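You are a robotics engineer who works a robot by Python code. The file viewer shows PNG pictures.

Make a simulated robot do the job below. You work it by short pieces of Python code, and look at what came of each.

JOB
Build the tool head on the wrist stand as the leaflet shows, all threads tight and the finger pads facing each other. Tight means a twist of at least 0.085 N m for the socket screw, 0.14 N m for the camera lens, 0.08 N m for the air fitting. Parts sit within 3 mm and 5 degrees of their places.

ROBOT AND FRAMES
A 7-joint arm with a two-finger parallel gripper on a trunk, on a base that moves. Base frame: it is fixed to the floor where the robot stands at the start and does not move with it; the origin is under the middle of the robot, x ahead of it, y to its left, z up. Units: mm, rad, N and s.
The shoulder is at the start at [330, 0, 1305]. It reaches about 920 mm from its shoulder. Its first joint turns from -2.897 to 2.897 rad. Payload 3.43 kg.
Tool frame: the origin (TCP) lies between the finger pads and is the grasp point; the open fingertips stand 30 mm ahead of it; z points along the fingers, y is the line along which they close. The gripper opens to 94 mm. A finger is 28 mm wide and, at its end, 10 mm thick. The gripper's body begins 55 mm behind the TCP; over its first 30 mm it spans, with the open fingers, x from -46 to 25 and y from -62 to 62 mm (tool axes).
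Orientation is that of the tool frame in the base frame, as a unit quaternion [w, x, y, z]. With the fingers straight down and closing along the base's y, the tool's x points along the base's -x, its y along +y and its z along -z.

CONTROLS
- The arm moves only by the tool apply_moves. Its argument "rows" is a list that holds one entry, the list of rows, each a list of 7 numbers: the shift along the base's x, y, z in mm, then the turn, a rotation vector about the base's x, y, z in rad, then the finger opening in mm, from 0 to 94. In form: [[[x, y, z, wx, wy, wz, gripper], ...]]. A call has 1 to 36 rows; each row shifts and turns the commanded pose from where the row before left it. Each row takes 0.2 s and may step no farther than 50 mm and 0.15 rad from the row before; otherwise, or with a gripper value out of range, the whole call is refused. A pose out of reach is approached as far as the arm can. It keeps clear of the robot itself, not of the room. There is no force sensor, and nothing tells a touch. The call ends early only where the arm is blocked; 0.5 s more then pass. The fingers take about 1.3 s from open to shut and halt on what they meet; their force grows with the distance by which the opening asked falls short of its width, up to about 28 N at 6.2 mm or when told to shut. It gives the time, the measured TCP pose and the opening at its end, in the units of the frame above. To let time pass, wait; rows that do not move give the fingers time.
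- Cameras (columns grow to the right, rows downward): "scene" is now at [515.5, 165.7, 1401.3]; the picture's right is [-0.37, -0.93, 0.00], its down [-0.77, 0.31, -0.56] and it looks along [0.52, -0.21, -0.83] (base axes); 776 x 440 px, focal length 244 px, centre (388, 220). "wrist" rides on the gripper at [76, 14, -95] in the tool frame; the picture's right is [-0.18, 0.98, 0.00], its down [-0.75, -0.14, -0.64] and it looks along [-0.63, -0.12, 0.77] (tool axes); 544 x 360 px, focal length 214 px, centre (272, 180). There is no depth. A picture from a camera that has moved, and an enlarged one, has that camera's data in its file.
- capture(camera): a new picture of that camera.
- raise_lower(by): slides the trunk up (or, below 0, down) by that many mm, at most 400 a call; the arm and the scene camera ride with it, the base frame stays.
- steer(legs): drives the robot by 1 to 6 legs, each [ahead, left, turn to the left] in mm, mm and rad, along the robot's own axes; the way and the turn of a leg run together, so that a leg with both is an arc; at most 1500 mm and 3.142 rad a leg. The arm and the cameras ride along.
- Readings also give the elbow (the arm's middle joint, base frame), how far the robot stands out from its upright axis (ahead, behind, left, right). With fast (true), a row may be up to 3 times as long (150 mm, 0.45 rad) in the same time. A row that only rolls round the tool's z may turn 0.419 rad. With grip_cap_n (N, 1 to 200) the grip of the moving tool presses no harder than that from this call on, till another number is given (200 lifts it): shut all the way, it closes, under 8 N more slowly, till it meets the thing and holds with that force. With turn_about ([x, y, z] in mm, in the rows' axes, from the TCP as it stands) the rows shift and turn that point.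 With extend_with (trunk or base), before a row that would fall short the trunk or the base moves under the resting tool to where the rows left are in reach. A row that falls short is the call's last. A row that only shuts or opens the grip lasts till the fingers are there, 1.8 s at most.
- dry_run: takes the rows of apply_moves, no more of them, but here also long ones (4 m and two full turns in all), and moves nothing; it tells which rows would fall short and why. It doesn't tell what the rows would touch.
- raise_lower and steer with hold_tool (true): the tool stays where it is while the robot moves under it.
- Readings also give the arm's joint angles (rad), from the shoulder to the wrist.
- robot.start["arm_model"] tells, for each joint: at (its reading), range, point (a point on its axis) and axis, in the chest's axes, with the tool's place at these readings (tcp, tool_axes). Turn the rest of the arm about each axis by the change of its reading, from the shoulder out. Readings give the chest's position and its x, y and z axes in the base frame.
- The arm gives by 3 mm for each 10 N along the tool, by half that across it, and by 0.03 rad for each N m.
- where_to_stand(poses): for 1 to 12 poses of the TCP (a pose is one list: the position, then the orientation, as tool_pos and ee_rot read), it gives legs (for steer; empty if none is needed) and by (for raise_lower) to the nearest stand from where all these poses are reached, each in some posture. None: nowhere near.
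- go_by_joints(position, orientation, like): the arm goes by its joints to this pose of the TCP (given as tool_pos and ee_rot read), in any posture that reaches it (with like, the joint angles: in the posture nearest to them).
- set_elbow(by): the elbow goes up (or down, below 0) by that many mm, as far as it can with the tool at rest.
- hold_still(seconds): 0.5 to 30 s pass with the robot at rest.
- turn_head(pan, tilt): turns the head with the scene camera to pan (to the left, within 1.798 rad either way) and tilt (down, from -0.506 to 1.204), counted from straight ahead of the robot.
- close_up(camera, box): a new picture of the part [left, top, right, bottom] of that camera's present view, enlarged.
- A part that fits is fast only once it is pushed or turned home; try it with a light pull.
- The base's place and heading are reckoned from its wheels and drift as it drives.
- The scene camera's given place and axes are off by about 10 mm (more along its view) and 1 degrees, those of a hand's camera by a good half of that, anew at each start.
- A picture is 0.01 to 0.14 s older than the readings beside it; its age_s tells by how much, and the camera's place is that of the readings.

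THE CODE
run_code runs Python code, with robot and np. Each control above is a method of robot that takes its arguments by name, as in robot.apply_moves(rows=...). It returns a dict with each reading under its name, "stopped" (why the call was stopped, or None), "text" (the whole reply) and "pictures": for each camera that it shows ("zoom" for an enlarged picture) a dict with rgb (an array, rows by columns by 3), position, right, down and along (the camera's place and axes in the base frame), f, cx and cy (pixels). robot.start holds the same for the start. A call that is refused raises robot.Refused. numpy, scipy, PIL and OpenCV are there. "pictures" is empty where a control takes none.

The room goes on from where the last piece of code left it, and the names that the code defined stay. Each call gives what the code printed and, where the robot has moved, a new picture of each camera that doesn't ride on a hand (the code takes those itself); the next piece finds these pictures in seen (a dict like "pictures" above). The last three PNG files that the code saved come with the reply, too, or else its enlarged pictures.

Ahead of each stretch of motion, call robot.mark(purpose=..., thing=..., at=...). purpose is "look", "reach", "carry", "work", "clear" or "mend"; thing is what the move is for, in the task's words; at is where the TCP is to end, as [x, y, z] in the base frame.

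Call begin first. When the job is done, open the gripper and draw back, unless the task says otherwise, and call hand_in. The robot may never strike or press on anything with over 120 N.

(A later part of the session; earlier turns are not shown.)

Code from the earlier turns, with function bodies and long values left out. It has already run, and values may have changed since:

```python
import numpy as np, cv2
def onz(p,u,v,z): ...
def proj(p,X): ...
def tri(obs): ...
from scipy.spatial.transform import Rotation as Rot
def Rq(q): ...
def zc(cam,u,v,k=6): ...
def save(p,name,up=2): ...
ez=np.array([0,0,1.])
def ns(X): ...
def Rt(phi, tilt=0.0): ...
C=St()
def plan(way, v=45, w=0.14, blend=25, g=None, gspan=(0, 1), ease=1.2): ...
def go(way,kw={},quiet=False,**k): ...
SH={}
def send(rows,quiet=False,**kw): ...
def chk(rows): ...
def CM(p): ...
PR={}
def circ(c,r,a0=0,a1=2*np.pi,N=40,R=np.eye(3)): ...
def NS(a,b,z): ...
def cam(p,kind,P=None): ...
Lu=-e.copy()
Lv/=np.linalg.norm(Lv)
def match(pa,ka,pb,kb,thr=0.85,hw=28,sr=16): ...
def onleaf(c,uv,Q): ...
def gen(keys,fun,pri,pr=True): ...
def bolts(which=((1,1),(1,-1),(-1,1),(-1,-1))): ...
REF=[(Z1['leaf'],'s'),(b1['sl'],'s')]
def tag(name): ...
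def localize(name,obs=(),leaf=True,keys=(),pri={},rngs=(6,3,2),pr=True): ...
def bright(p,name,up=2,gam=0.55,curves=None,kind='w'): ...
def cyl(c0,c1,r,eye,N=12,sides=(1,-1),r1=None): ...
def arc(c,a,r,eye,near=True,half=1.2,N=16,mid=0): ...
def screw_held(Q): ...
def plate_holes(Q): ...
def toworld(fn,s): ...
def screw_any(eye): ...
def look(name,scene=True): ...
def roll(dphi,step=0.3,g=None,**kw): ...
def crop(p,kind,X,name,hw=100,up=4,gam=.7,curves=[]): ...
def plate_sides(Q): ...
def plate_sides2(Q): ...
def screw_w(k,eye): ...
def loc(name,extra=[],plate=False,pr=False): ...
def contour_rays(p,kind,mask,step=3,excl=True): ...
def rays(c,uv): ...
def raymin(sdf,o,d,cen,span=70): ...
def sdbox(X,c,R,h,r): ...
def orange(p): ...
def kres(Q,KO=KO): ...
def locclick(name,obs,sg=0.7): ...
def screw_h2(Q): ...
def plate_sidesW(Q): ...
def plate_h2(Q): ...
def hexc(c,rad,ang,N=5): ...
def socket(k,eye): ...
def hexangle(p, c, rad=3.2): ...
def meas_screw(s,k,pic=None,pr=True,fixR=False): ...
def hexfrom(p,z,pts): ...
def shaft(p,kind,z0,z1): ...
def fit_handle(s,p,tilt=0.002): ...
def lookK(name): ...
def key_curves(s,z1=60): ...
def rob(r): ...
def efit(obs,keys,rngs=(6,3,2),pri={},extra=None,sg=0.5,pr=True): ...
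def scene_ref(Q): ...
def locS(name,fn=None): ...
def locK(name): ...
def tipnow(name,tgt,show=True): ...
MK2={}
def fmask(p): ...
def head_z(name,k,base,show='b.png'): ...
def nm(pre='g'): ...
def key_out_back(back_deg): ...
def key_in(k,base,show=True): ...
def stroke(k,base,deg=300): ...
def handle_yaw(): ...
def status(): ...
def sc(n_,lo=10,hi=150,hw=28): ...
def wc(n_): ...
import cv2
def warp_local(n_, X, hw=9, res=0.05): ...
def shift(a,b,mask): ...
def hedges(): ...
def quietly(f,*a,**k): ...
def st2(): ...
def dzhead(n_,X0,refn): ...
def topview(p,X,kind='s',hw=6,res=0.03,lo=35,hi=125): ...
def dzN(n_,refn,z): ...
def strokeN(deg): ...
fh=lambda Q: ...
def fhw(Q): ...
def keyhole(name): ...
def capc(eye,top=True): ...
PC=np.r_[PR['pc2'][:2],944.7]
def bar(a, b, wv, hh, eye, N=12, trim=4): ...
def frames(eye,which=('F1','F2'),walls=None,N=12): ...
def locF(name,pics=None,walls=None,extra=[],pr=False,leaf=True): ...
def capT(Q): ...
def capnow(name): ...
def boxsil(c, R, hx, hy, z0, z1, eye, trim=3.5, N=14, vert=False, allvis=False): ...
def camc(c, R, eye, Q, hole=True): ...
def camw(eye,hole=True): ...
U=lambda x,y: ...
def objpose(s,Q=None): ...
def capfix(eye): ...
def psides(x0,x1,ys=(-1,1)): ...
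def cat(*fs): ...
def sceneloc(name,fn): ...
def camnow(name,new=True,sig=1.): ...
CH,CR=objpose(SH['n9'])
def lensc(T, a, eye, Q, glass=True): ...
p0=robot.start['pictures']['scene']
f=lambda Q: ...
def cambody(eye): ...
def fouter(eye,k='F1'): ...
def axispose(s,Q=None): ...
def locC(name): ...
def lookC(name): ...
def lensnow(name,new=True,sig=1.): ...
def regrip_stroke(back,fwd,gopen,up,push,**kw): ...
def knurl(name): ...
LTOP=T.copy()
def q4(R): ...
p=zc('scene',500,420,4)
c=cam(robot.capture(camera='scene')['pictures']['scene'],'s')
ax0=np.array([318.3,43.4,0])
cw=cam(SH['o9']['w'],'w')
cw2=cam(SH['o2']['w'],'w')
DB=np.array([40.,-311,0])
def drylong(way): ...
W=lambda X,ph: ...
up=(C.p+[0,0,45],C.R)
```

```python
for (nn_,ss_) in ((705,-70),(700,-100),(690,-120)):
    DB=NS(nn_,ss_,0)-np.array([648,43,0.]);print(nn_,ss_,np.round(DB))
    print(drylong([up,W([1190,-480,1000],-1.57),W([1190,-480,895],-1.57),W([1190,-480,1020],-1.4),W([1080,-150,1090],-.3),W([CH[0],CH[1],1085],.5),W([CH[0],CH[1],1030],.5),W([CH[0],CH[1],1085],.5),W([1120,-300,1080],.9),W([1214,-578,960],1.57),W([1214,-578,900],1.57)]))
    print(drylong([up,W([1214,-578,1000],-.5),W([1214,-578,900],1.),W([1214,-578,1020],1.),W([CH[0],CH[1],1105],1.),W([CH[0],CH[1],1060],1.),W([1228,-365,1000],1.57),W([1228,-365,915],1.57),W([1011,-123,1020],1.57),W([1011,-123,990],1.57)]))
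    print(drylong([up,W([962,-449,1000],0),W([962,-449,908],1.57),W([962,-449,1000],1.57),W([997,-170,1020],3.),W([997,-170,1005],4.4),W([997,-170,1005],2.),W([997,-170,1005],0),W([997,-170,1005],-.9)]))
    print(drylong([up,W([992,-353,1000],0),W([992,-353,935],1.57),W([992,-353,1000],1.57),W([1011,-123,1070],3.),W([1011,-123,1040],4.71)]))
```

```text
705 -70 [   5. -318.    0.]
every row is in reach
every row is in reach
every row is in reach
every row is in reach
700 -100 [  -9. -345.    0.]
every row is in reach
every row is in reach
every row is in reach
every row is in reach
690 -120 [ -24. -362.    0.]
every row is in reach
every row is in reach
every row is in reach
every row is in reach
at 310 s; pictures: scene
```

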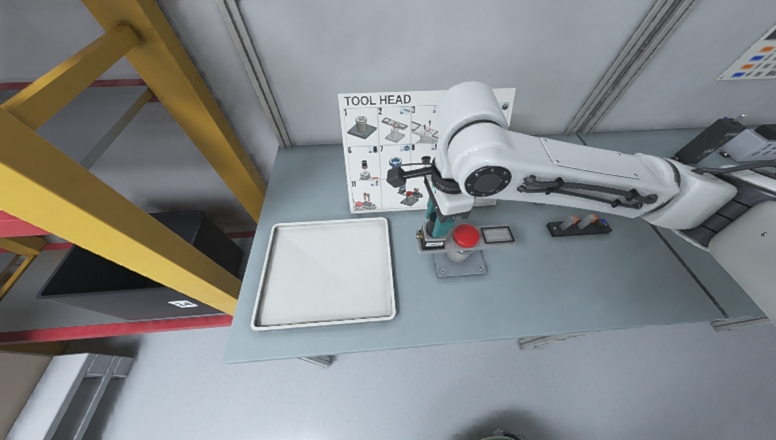

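```python
robot.mark(purpose='clear',thing='camera lens',at=list(C.p+[0,0,45]))
send([[0,0,0,0,0,0,50],[0,0,8,0,0,0,56],[0,0,22,0,0,0.03,66],[0,0,15,0,0,0.05,76]],grip_cap_n=200)
s=lookC('p0');s['sc']=[zc('scene',u,v,3) for u,v in ((450,230),(560,200))]
robot.mark(purpose='reach',thing='ring light',at=[1190,-480,895])
r=robot.steer(legs=[[0,-335,0]]);print(r['text'])
C.r=r;print(np.array(r['tool_pos'])-C.p)
```

```text
t=311.8 cmd [1055.74    21.907 1082.1  ] meas-cmd [ 0.56   0.193 -0.2  ] rot(mrad) [-8.61  -2.419  6.602] open 76.3 q [ 1.058  1.361 -1.578  2.328  1.408 -1.716  2.92 ] elb [859.4, -256.9, 1249.5] trunk 92.0 
clock: 314.2
tool_pos: [1056.6, -314.5, 1081.6]
ee_rot: [0.004, 0.738, 0.674, -0.001]
opening: 76.3
joint angles: [1.058, 1.36, -1.578, 2.327, 1.408, -1.716, 2.918]
elbow: [857.8, -593.4, 1248.4]
trunk travel left (down, up): [-520.0, 90.0]
robot x, y, heading: [319.7, -292.6, -0.0]
stands out: [793.0, 450.0, 345.0, 371.0]
chest position: [648.3, -294.8, 1325.6]
chest axes: [[1.0, -0.0001, -0.0002], [0.0001, 1.0, 0.0], [0.0002, 0.0, 1.0]]
head pan, tilt: [-0.382, 0.983]
[   0.86  -336.407   -0.5  ]
at 314 s; pictures: scene, 1159_zoom.png, 1160_zoom.png, 1161_zoom.png
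```

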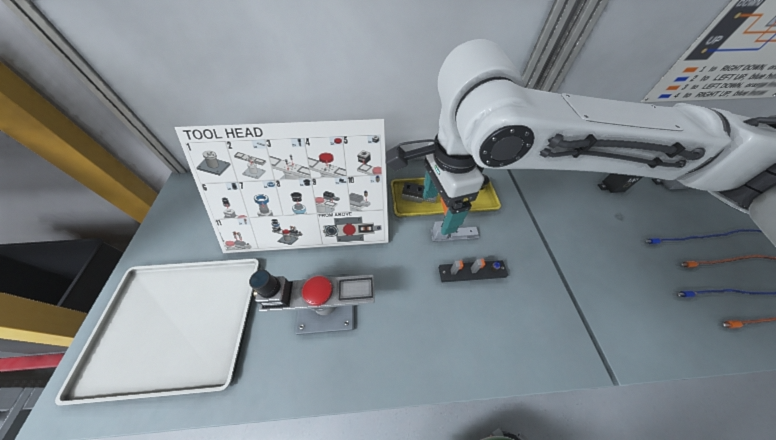

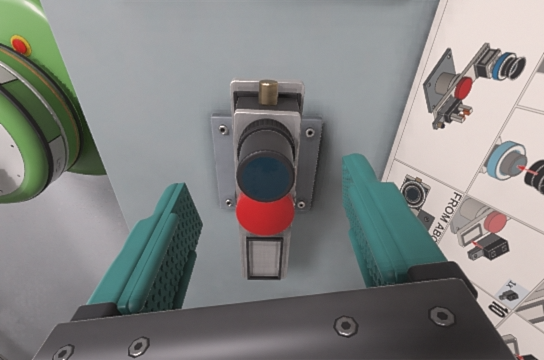

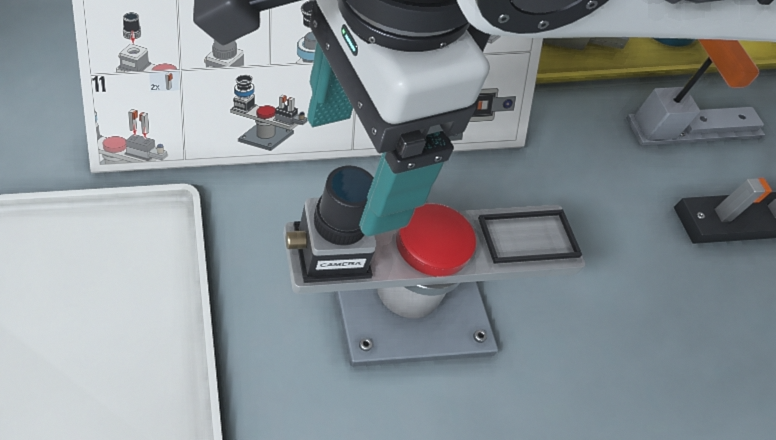

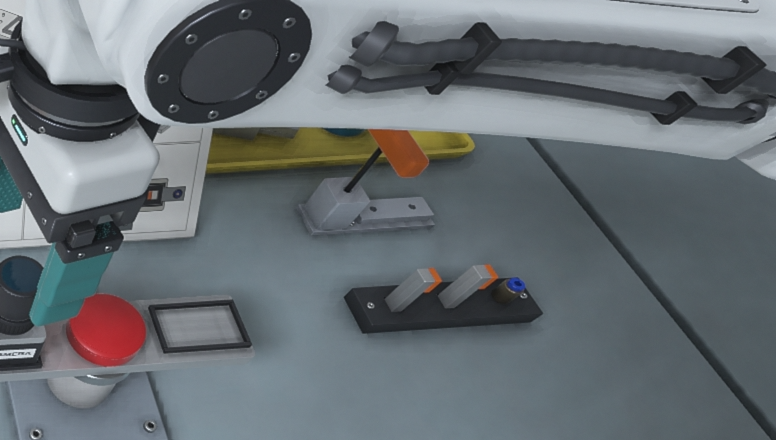

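```python
C.p=C.p+np.array([0.8,-336.3,0]);sN=robot.capture(camera='scene')['pictures']['scene'];c=cam(sN,'s')
zs=zc('scene',*proj(c,PC+[0,10,0]),5);zr=zc('scene',*proj(c,(PR['rkR']+PR['rkL'])/2+[0,0,15]),6);zl=zc('scene',300,200,3.5)
print(PR['rkR'],PR['rkL'])
for p in (zs,zr,zl): p['shot']='odo'
PR['odo']=np.zeros(6);es=c['position']
fs=cat(frames(es,which=('F2',)),lambda Q:[arc(PC+.3*ez,-ez,28,es,True,1.3,20)],capfix(es),bolts())
bright(zs,'a.png',curves=fs(PR),kind='s',gam=.7);bright(zr,'b.png',curves=[circ(PR['rkR'],3),circ(PR['rkL'],3)],kind='s',gam=.6)
LM=[(a_,ka,zl,'s',match(a_,ka,zl,'s',0.85)) for a_,ka in REF];print([len(l[4]) for l in LM])
```

```text
[ 956.013 -469.93   874.361] [ 998.515 -332.323  874.484]
[67, 56]
at 314 s; pictures: a.png, b.png
```

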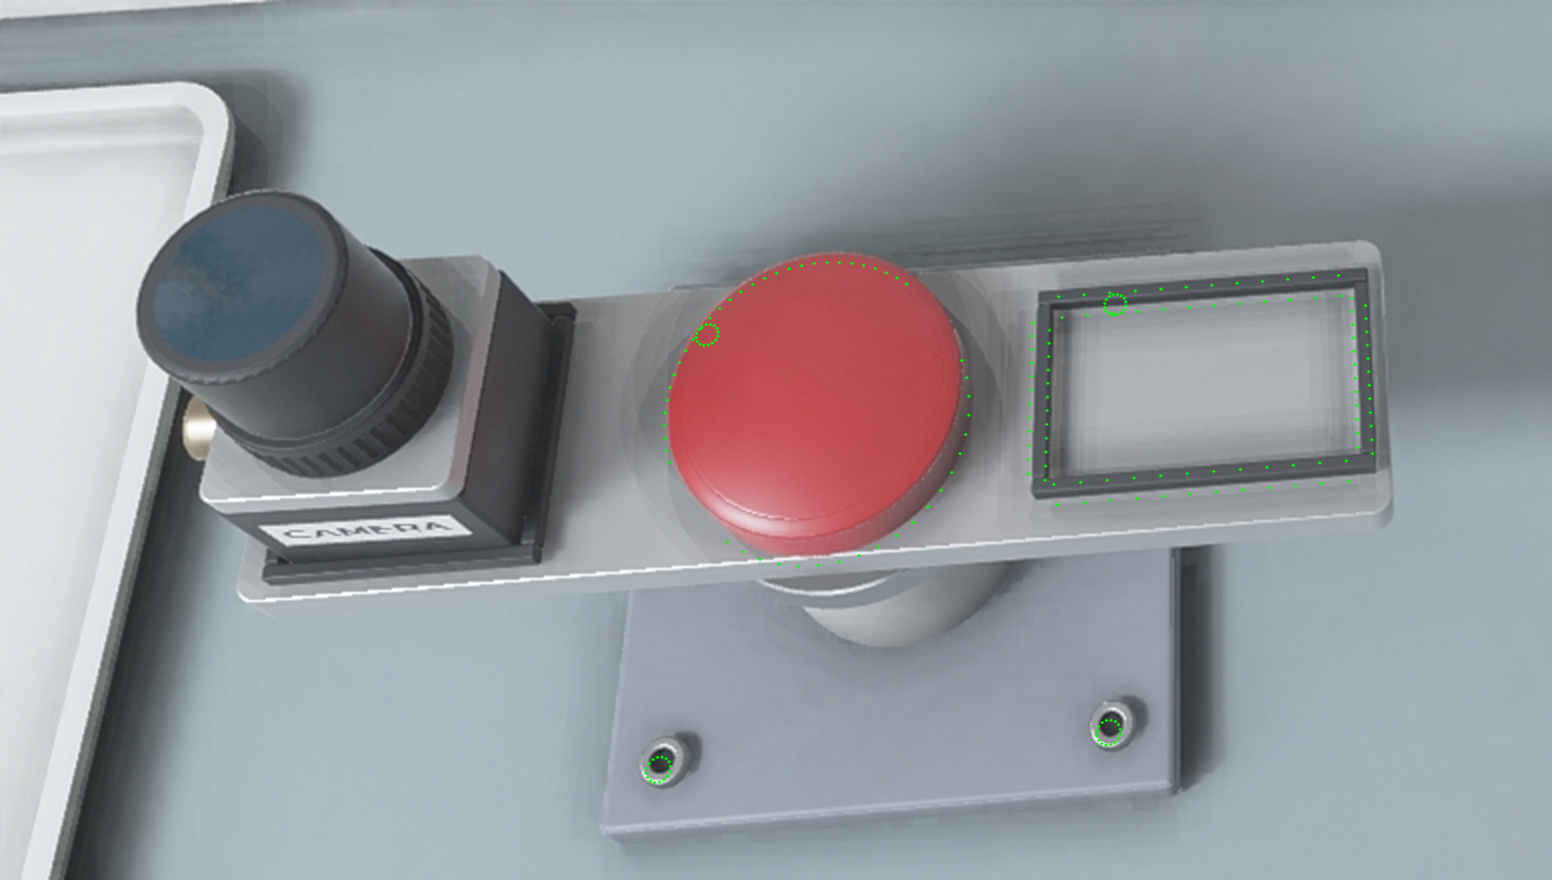

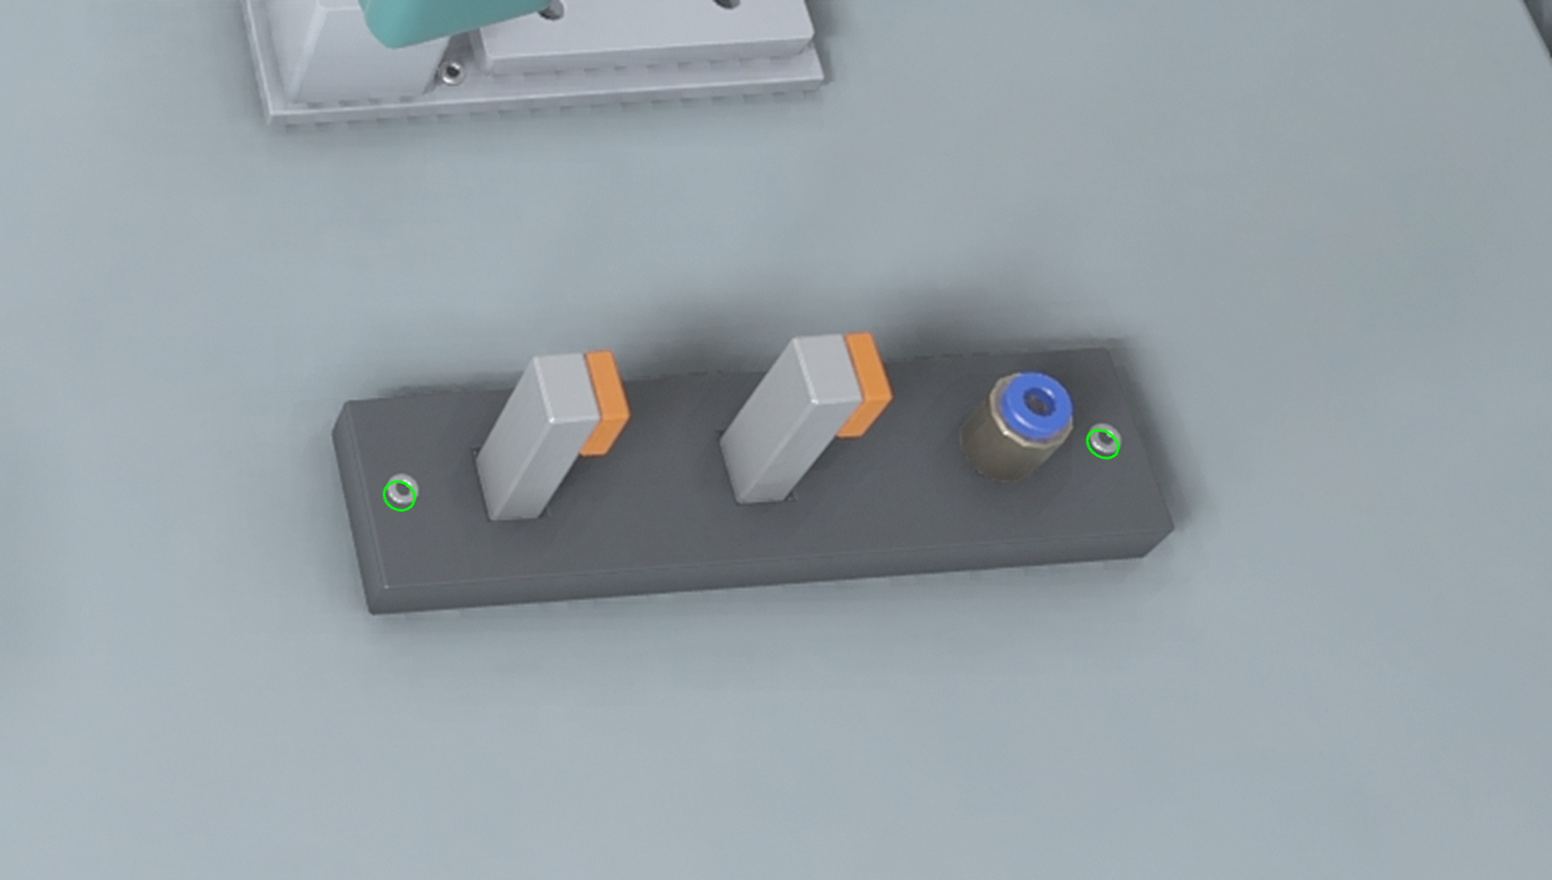

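```python
def exl(Q):
    r=[]
    for a_,ka,b_,kb,m_ in LM:
        D_=onleaf(cam(a_,ka,Q),m_[:,:2],Q)-onleaf(cam(b_,kb,Q),m_[:,2:],Q);r.append(np.r_[D_@Lu,D_@Lv]/0.4)
    r+=[(proj(cam(zr,'s',Q),PR['rkL'])-np.array([402,489])/2)/.5,(proj(cam(zr,'s',Q),PR['rkR'])-np.array([1104,438])/2)/.5]
    return np.concatenate(r)
pp={'odo':(np.zeros(6),np.array([4,4,.7,1,1,6]))};PR['odo']=np.zeros(6)
gen(['odo'],exl,pp);fs=cat(frames(es,which=('F2',)),capfix(es),bolts(((-1,1),(-1,-1),(1,1),(1,-1))))
efit([(zs,'s',fs)],['odo'],pri=pp,extra=exl,rngs=(4,2),sg=1)
bright(zs,'a.png',curves=fs(PR),kind='s',gam=.7)
for X in (PC,CH,PR['rkL'],np.array([1200,-480,870.])):
    o=PR['odo'];print(np.round(o[:3]+np.cross(o[3:]*1e-3,X-es),2))
```

```text
odo [-1.364  1.433 -0.086 -0.389 -0.019  0.644] +- [0.416 0.407 0.27  0.554 0.751 0.416]
med|res| px [0.28] n [173]
   odo [-0.953  0.583 -0.189  0.581  0.399  1.575] +- [0.236 0.267 0.236 0.455 0.503 0.217]
[-1.25  1.16 -0.23]
[-1.35  1.18 -0.19]
[-0.84  1.15 -0.37]
[-0.61  1.47 -0.54]
at 314 s; pictures: a.png
```

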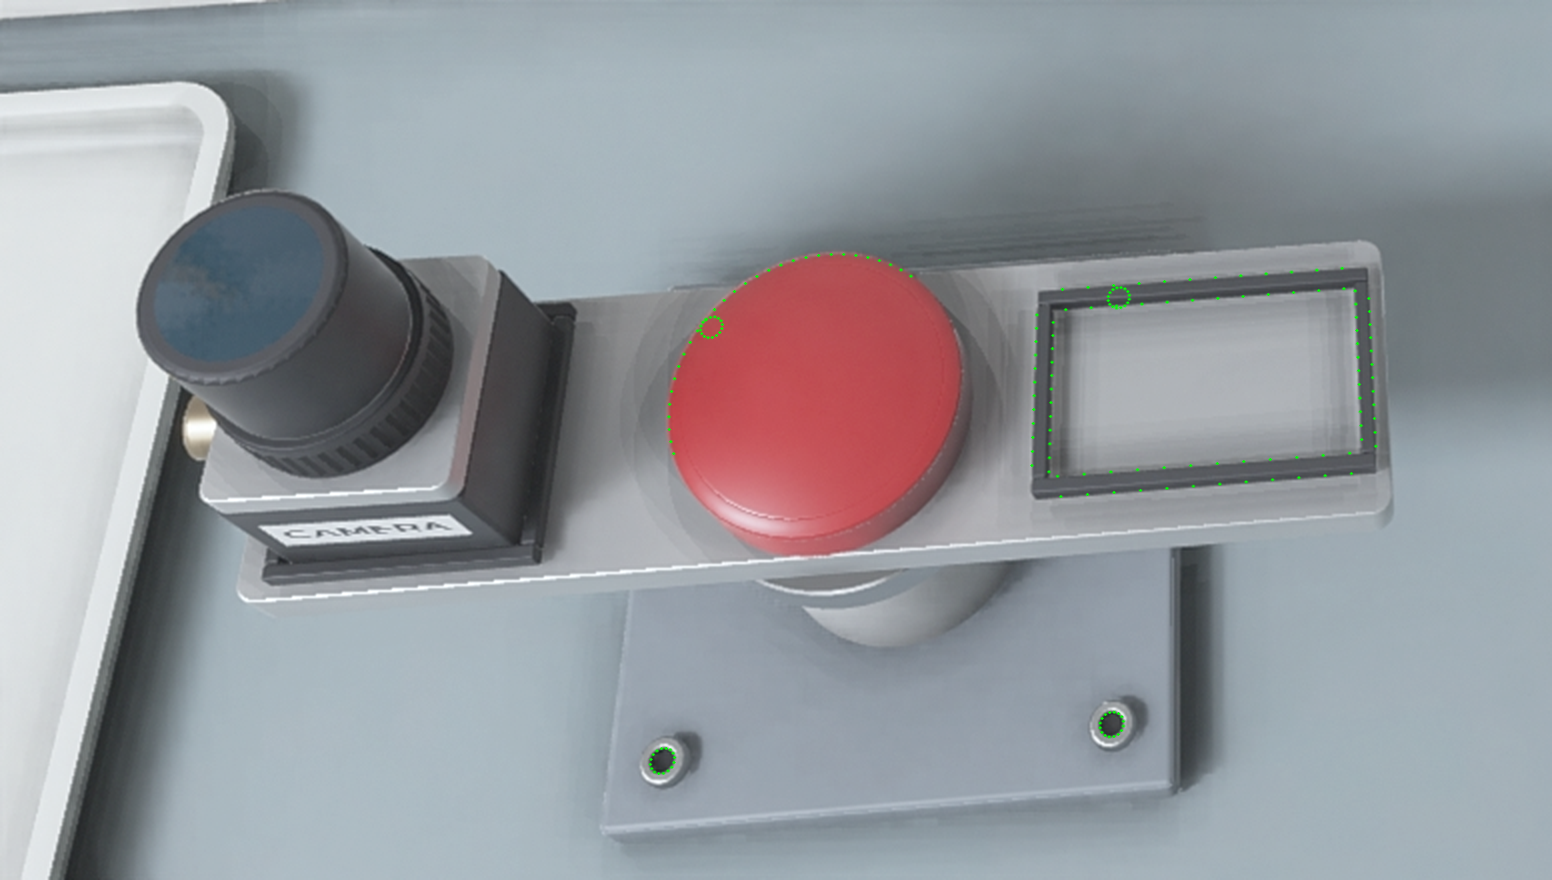

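```python
ODO=np.array([-1.1,1.2,0]);C.p=C.p+ODO
def fixp(p): p=dict(p);p['position']=np.array(p['position'],float)+ODO;return p
def cap_(camn): return fixp(robot.capture(camera=camn)['pictures'][camn])
def zc(cam,u,v,k=6):
    W_,Hh=(776,440) if cam=='scene' else (544,360)
    w,h=W_/k,Hh/k
    u=min(max(u,w/2),W_-w/2);v=min(max(v,h/2),Hh-h/2)
    return fixp(robot.close_up(camera=cam,box=[u-w/2,v-h/2,u+w/2,v+h/2])['pictures']['zoom'])
def snap(name,pts=(),k=4,scene=(),ks=6):
    s=dict(cp=C.p.copy(),cR=C.R.copy(),p=np.array(C.r['tool_pos'])+ODO,R=Rq(C.r['ee_rot']),g=C.r['opening'])
    s['w']=cap_('wrist');s['s']=cap_('scene')
    s['z']=[zc('wrist',*(proj(cam(s['w'],'w'),P) if len(P)==3 else P),k) for P in pts]
    s['sz']=[zc('scene',*(proj(cam(s['s'],'s'),P) if len(P)==3 else P),ks) for P in scene]
    SH[name]=s;return s
def report(r,quiet=False):
    C.r=r;p=np.array(r['tool_pos'])+ODO;R=Rq(r['ee_rot']);dr=Rot.from_matrix(R@C.R.T).as_rotvec()
    if not quiet or r['stopped']: print('t=%.1f cmd'%r['clock'],C.p,'meas-cmd',p-C.p,'rot(mrad)',dr*1000,'open',r['opening'],'q',np.array(r['joint angles']),'elb',r['elbow'],'trunk',r['trunk travel left (down, up)'][1],'STOP:'+str(r['stopped']) if r['stopped'] else '')
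    return dr
RG=np.array([1190,-480,875.])
s=snap('q0',pts=[RG,np.array([1225,-375,890.]),np.array([1214,-578,880.])],k=5);tag('q0');t,R=localize('q0')
save(s['w'],'a.png');bright(s['z'][0],'b.png',gam=.7);bright(s['z'][1],'c.png',gam=.7)
```

```text
leaf pts 0 d [0. 0. 0. 0. 0. 0.] hand [1055.646 -312.902 1081.049] hand-cmd [ 0.206  0.291 -1.051] rot [-6.099  2.299  6.489]
at 314 s; pictures: a.png, b.png, c.png
```

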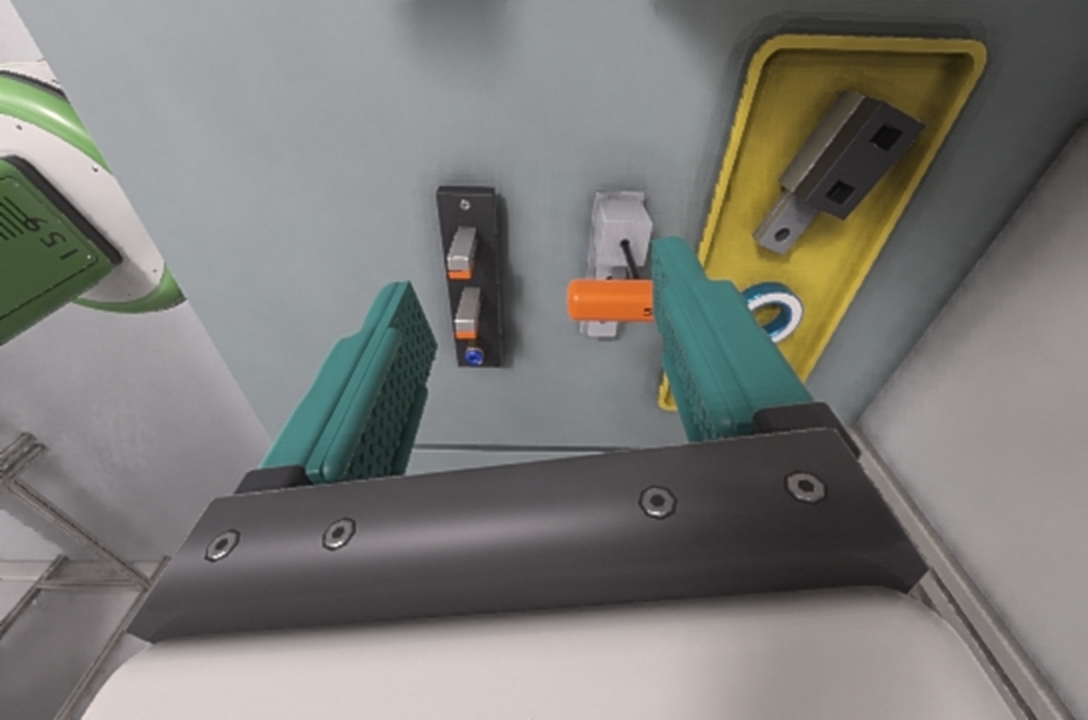

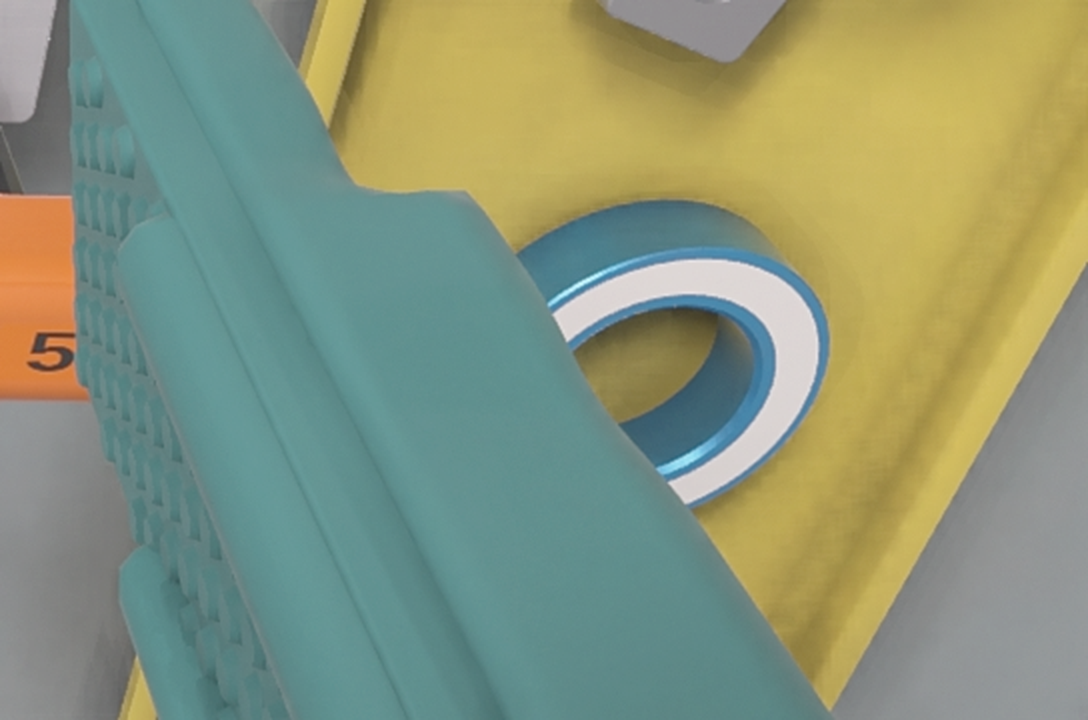

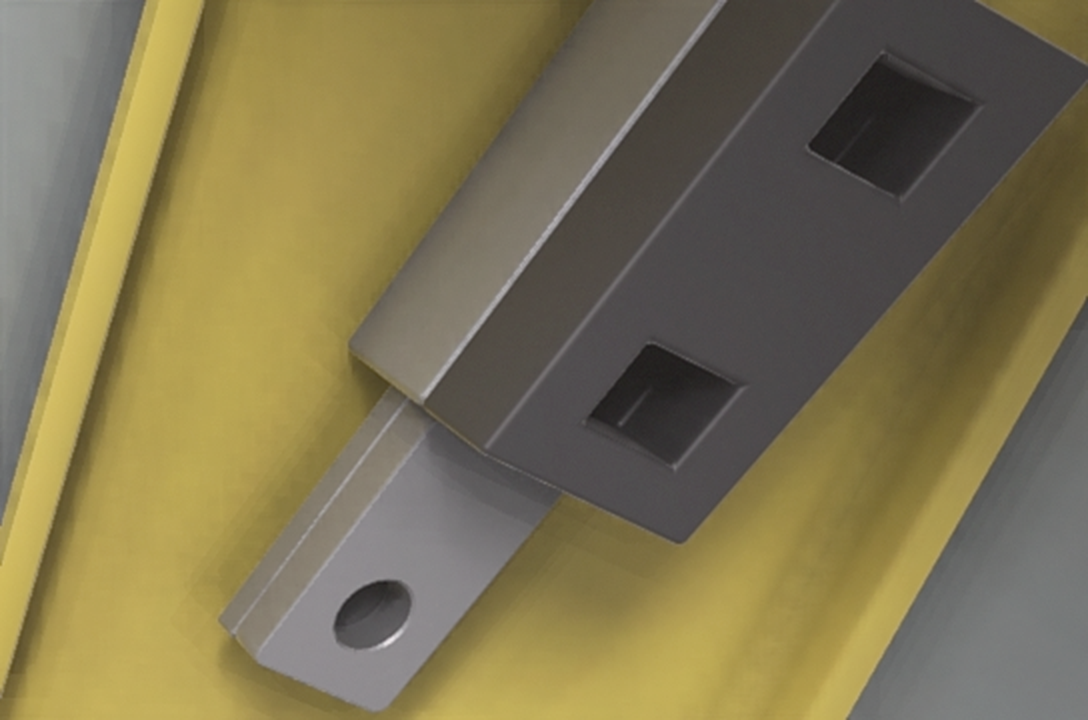

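```python
pk=SH['k1']['sz'][0];ck=cam(pk,'s');s=SH['q0'];zq=s['z'][0];cq=cam(zq,'w')
X,res=tri([(ck,755/2,232/2),(cq,655/2,392/2)]);print(X,res)
PR['rg']=onz(ck,755/2,232/2,877.5);PR['rw1']=20.;PR['rw2']=27.;PR['rR']=28.5;PR['rH']=16.
def ringc(T,a,eye,Q,bottom=True,h=3.1):
    L=[arc(T,a,Q['rw1'],eye,True,h,40),arc(T,a,Q['rw2'],eye,True,h,40)]
    if bottom: L+=[arc(T+(Q['rH']-.3)*a,a,Q['rR'],eye,True,1.3,26)]+cyl(T+2*a,T+12*a,Q['rR'],eye,5)
    return L
f1=lambda Q:ringc(Q['rg'],-ez,ck['position'],Q);f2=lambda Q:ringc(Q['rg'],-ez,cq['position'],Q)
MK2[id(pk['rgb'])]=(pk['rgb'],np.zeros(pk['rgb'].shape[:2],np.uint8))
mm=np.zeros(zq['rgb'].shape[:2],np.uint8);cv2.fillPoly(mm,[np.array([[0,0],[240,0],[240,100],[265,130],[310,205],[425,360],[0,360]])],1);MK2[id(zq['rgb'])]=(zq['rgb'],mm)
efit([(pk,'s',f1)],['rg','rw1','rw2','rR','rH'],pri={'rg':(PR['rg'].copy(),np.array([5,5,.3]))},rngs=(5,3,2),sg=1)
bright(pk,'a.png',curves=f1(PR),kind='s',gam=.7);bright(zq,'b.png',curves=f2(PR),gam=.7)
```

```text
[1206.098 -487.498  880.203] [0.036 0.036]
med|res| px [0.06] n [115]
   rg [1208.02  -490.514  877.499] +- [0.216 0.391 0.299]
   rw1 20.2824 +- 0.1063
   rw2 27.0882 +- 0.1066
   rR 28.6717 +- 0.1768
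   rH 16.2279 +- 0.2496
at 314 s; pictures: a.png, b.png
```

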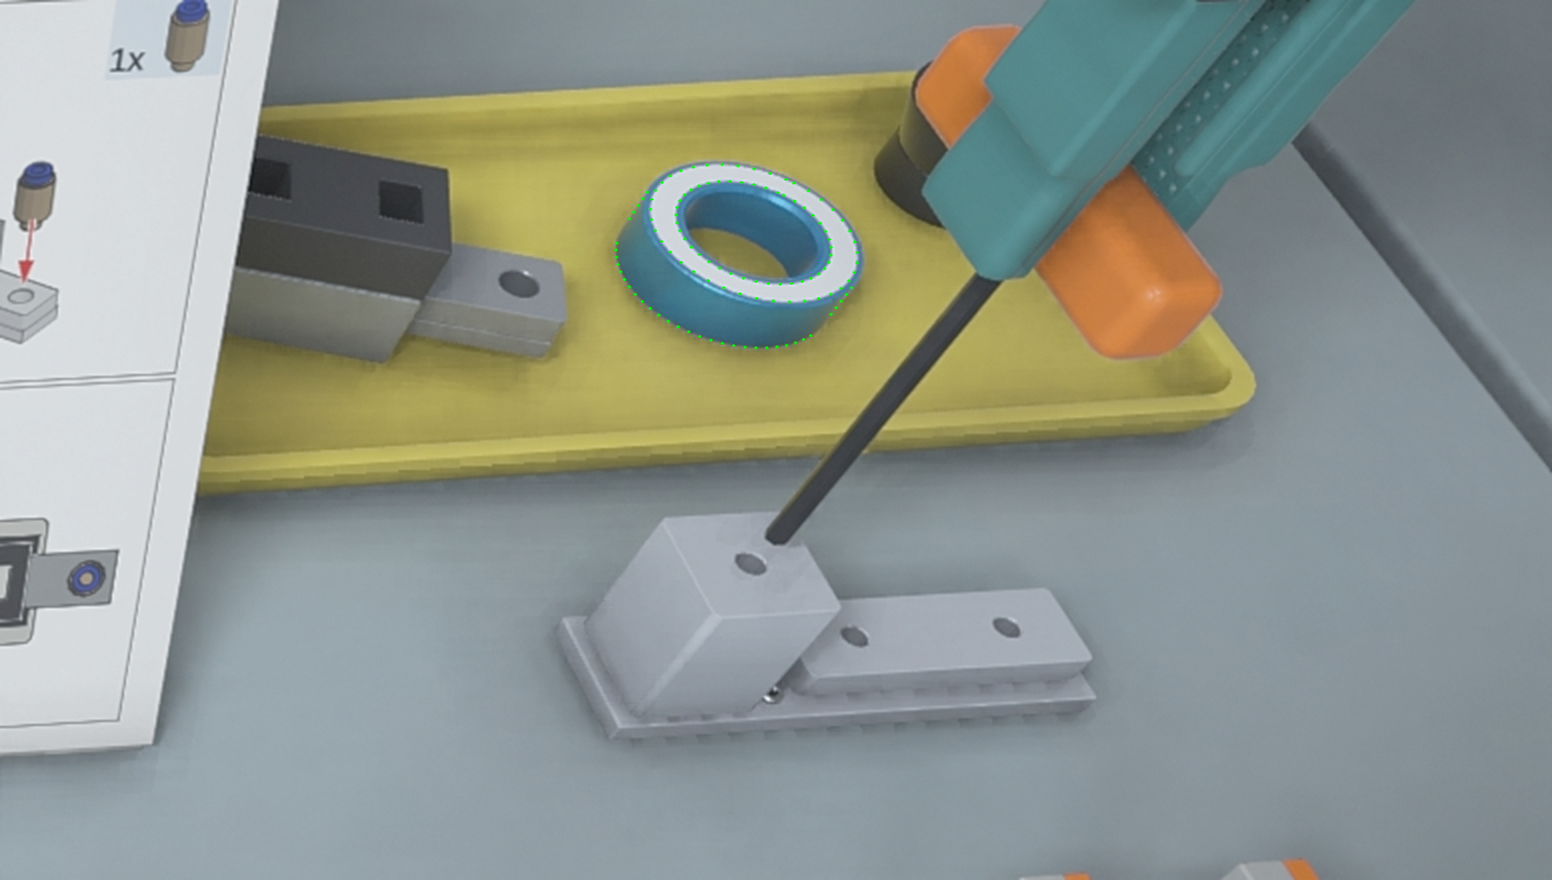

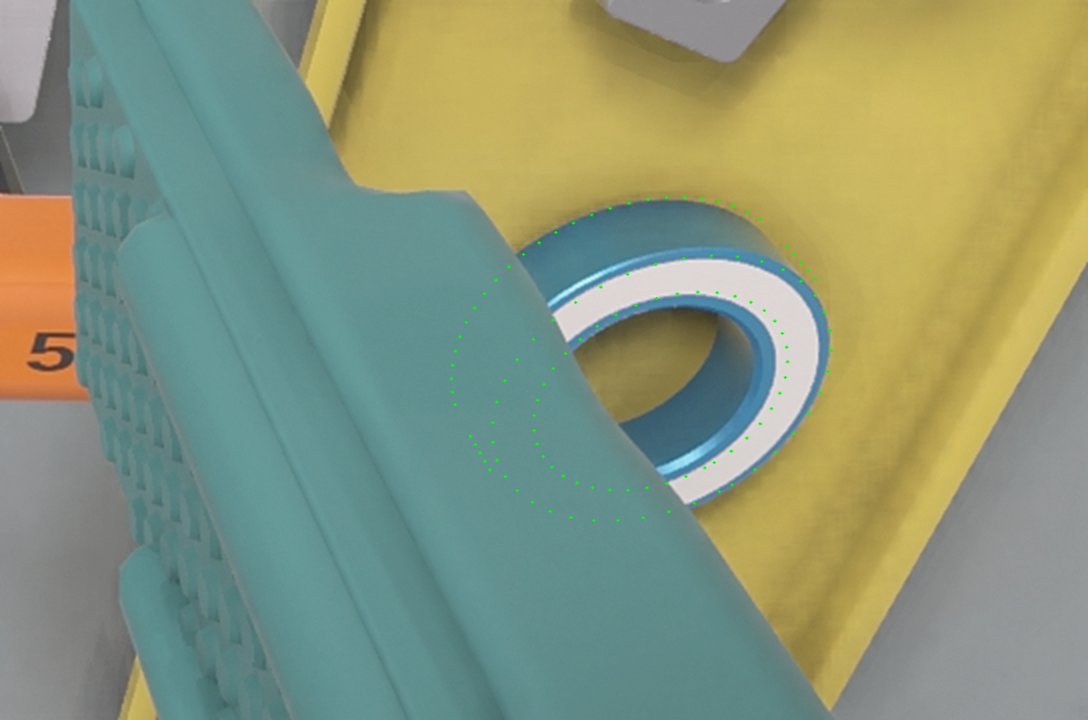

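```python
RG=PR['rg'].copy();robot.mark(purpose='reach',thing='ring light',at=[RG[0],RG[1],895])
way=[(NS(1280,-100,1055),Rt(-1.5)),(np.r_[RG[:2],1000],Rt(-1.5)),(np.r_[RG[:2],935],Rt(-1.5))]
rows=plan(way,v=45,blend=22);print(len(rows),chk(rows));send(rows)
s=snap('q1',pts=[RG-5*ez],k=2.5);tag('q1');t,R=localize('q1');ew=cam(s['w'],'w')['position']
def nomask(p): MK2[id(p['rgb'])]=(p['rgb'],np.zeros(p['rgb'].shape[:2],np.uint8))
nomask(s['z'][0]);f=lambda Q:ringc(Q['rg'],-ez,ew,Q)
efit([(s['z'][0],'w',f)],['rg','rw1','rR','rH'],pri={'rg':(RG,np.array([3,3,1.5]))},rngs=(10,5,2),sg=1);print('ring-hand',PR['rg']-t)
bright(s['z'][0],'a.png',gam=.7,curves=f(PR));save(s['w'],'b.png')
```

```text
9 every row is in reach
t=316.4 cmd [1208.02  -490.514  935.   ] meas-cmd [ 0.38  -1.186  1.6  ] rot(mrad) [-5.298  3.458  6.701] open 76.3 q [ 0.969  1.246 -1.667  1.443  1.255 -1.445  2.306] elb [878.0, -562.2, 1192.8] trunk 98.0 
leaf pts 0 d [0. 0. 0. 0. 0. 0.] hand [1208.129 -490.823  936.157] hand-cmd [ 0.109 -0.309  1.157] rot [-6.743  4.124  4.218]
med|res| px [0.09] n [108]
   rg [1205.676 -490.945  878.284] +- [0.075 0.128 0.278]
   rw1 20.4184 +- 0.0627
   rR 27.0039 +- 0.1162
   rH 23.5498 +- 0.5721
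ring-hand [ -2.453  -0.122 -57.874]
at 316 s; pictures: scene, a.png, b.png
```

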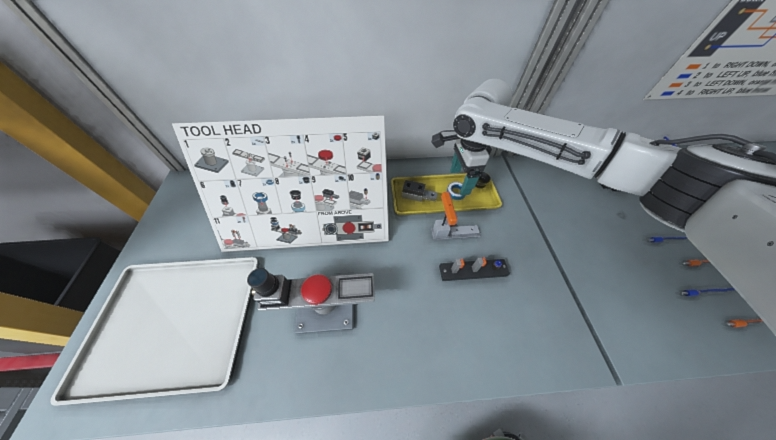

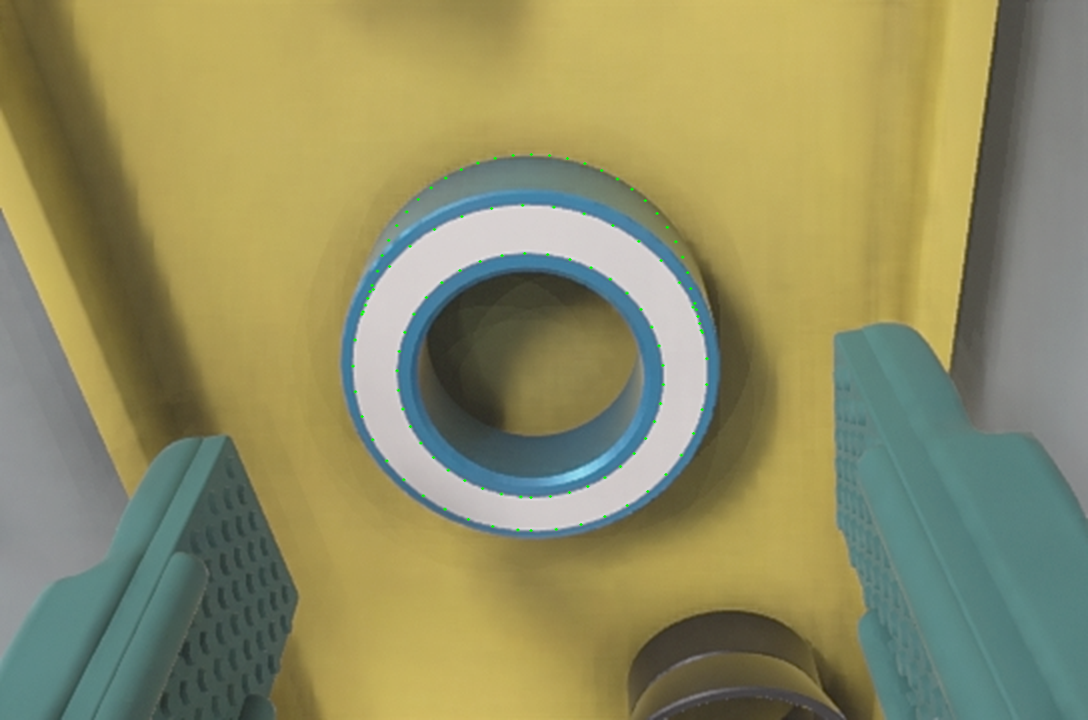

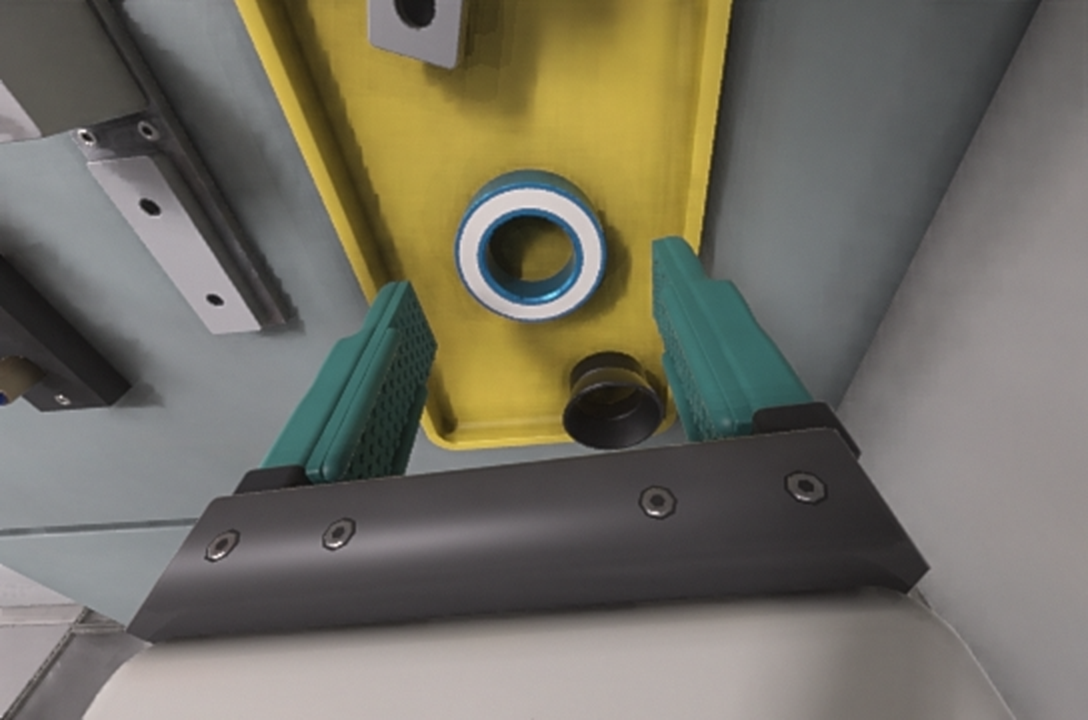

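```python
s['hood']=zc('wrist',306,200,5);s['hood']['shot']='d_q1';PR['rR']=28.6;PR['rH']=16.2
d=PR['rg']-t;go([(C.p+[d[0],d[1],d[2]+17.3],C.R)],v=20,g=68);send([[0,0,0,0,0,0,0]])
if 55<C.r['opening']<58.5:
    robot.mark(purpose='carry',thing='ring light onto the lens',at=[LTOP[0],LTOP[1],1032])
    way=[(C.p+[0,0,60],Rt(-1.45)),(NS(1275,-90,1045),Rt(-1.25)),(NS(1090,110,1085),Rt(-.55)),(np.r_[LTOP[:2]+NS(0,-15,0)[:2],1088],Rt(0)),(np.r_[LTOP[:2],1075],Rt(0))]
    rows=plan(way,v=47,blend=22);print(len(rows),chk(rows));send(rows)
    s=lookC('q2');bright(s['z'][0],'a.png',gam=.7);bright(s['sz'][0],'b.png',gam=.7,kind='s');save(s['w'],'c.png')
```

```text
t=317.6 cmd [1205.567 -490.636  894.426] meas-cmd [ 0.533 -1.864 -0.126] rot(mrad) [-4.054  1.891  6.701] open 68.7 q [ 0.963  1.197 -1.689  1.401  1.215 -1.403  2.285] elb [874.7, -556.0, 1166.4] trunk 106.0 
t=319.1 cmd [1205.567 -490.636  894.426] meas-cmd [ 0.233 -1.864 -0.026] rot(mrad) [-5.298  3.458  6.701] open 55.1 q [ 0.963  1.196 -1.688  1.401  1.213 -1.405  2.285] elb [876.4, -556.9, 1170.7] trunk 106.0 
16 every row is in reach
t=323.4 cmd [1055.255   22.053 1075.   ] meas-cmd [ 1.345 -1.953 -0.2  ] rot(mrad) [ 1.081 -6.231  2.974] open 55.1 q [ 0.176  1.447 -1.553  1.943  1.456 -1.634  2.058] elb [1018.1, -323.9, 1262.4] trunk 106.0
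at 323 s; pictures: scene, a.png, b.png, c.png
```

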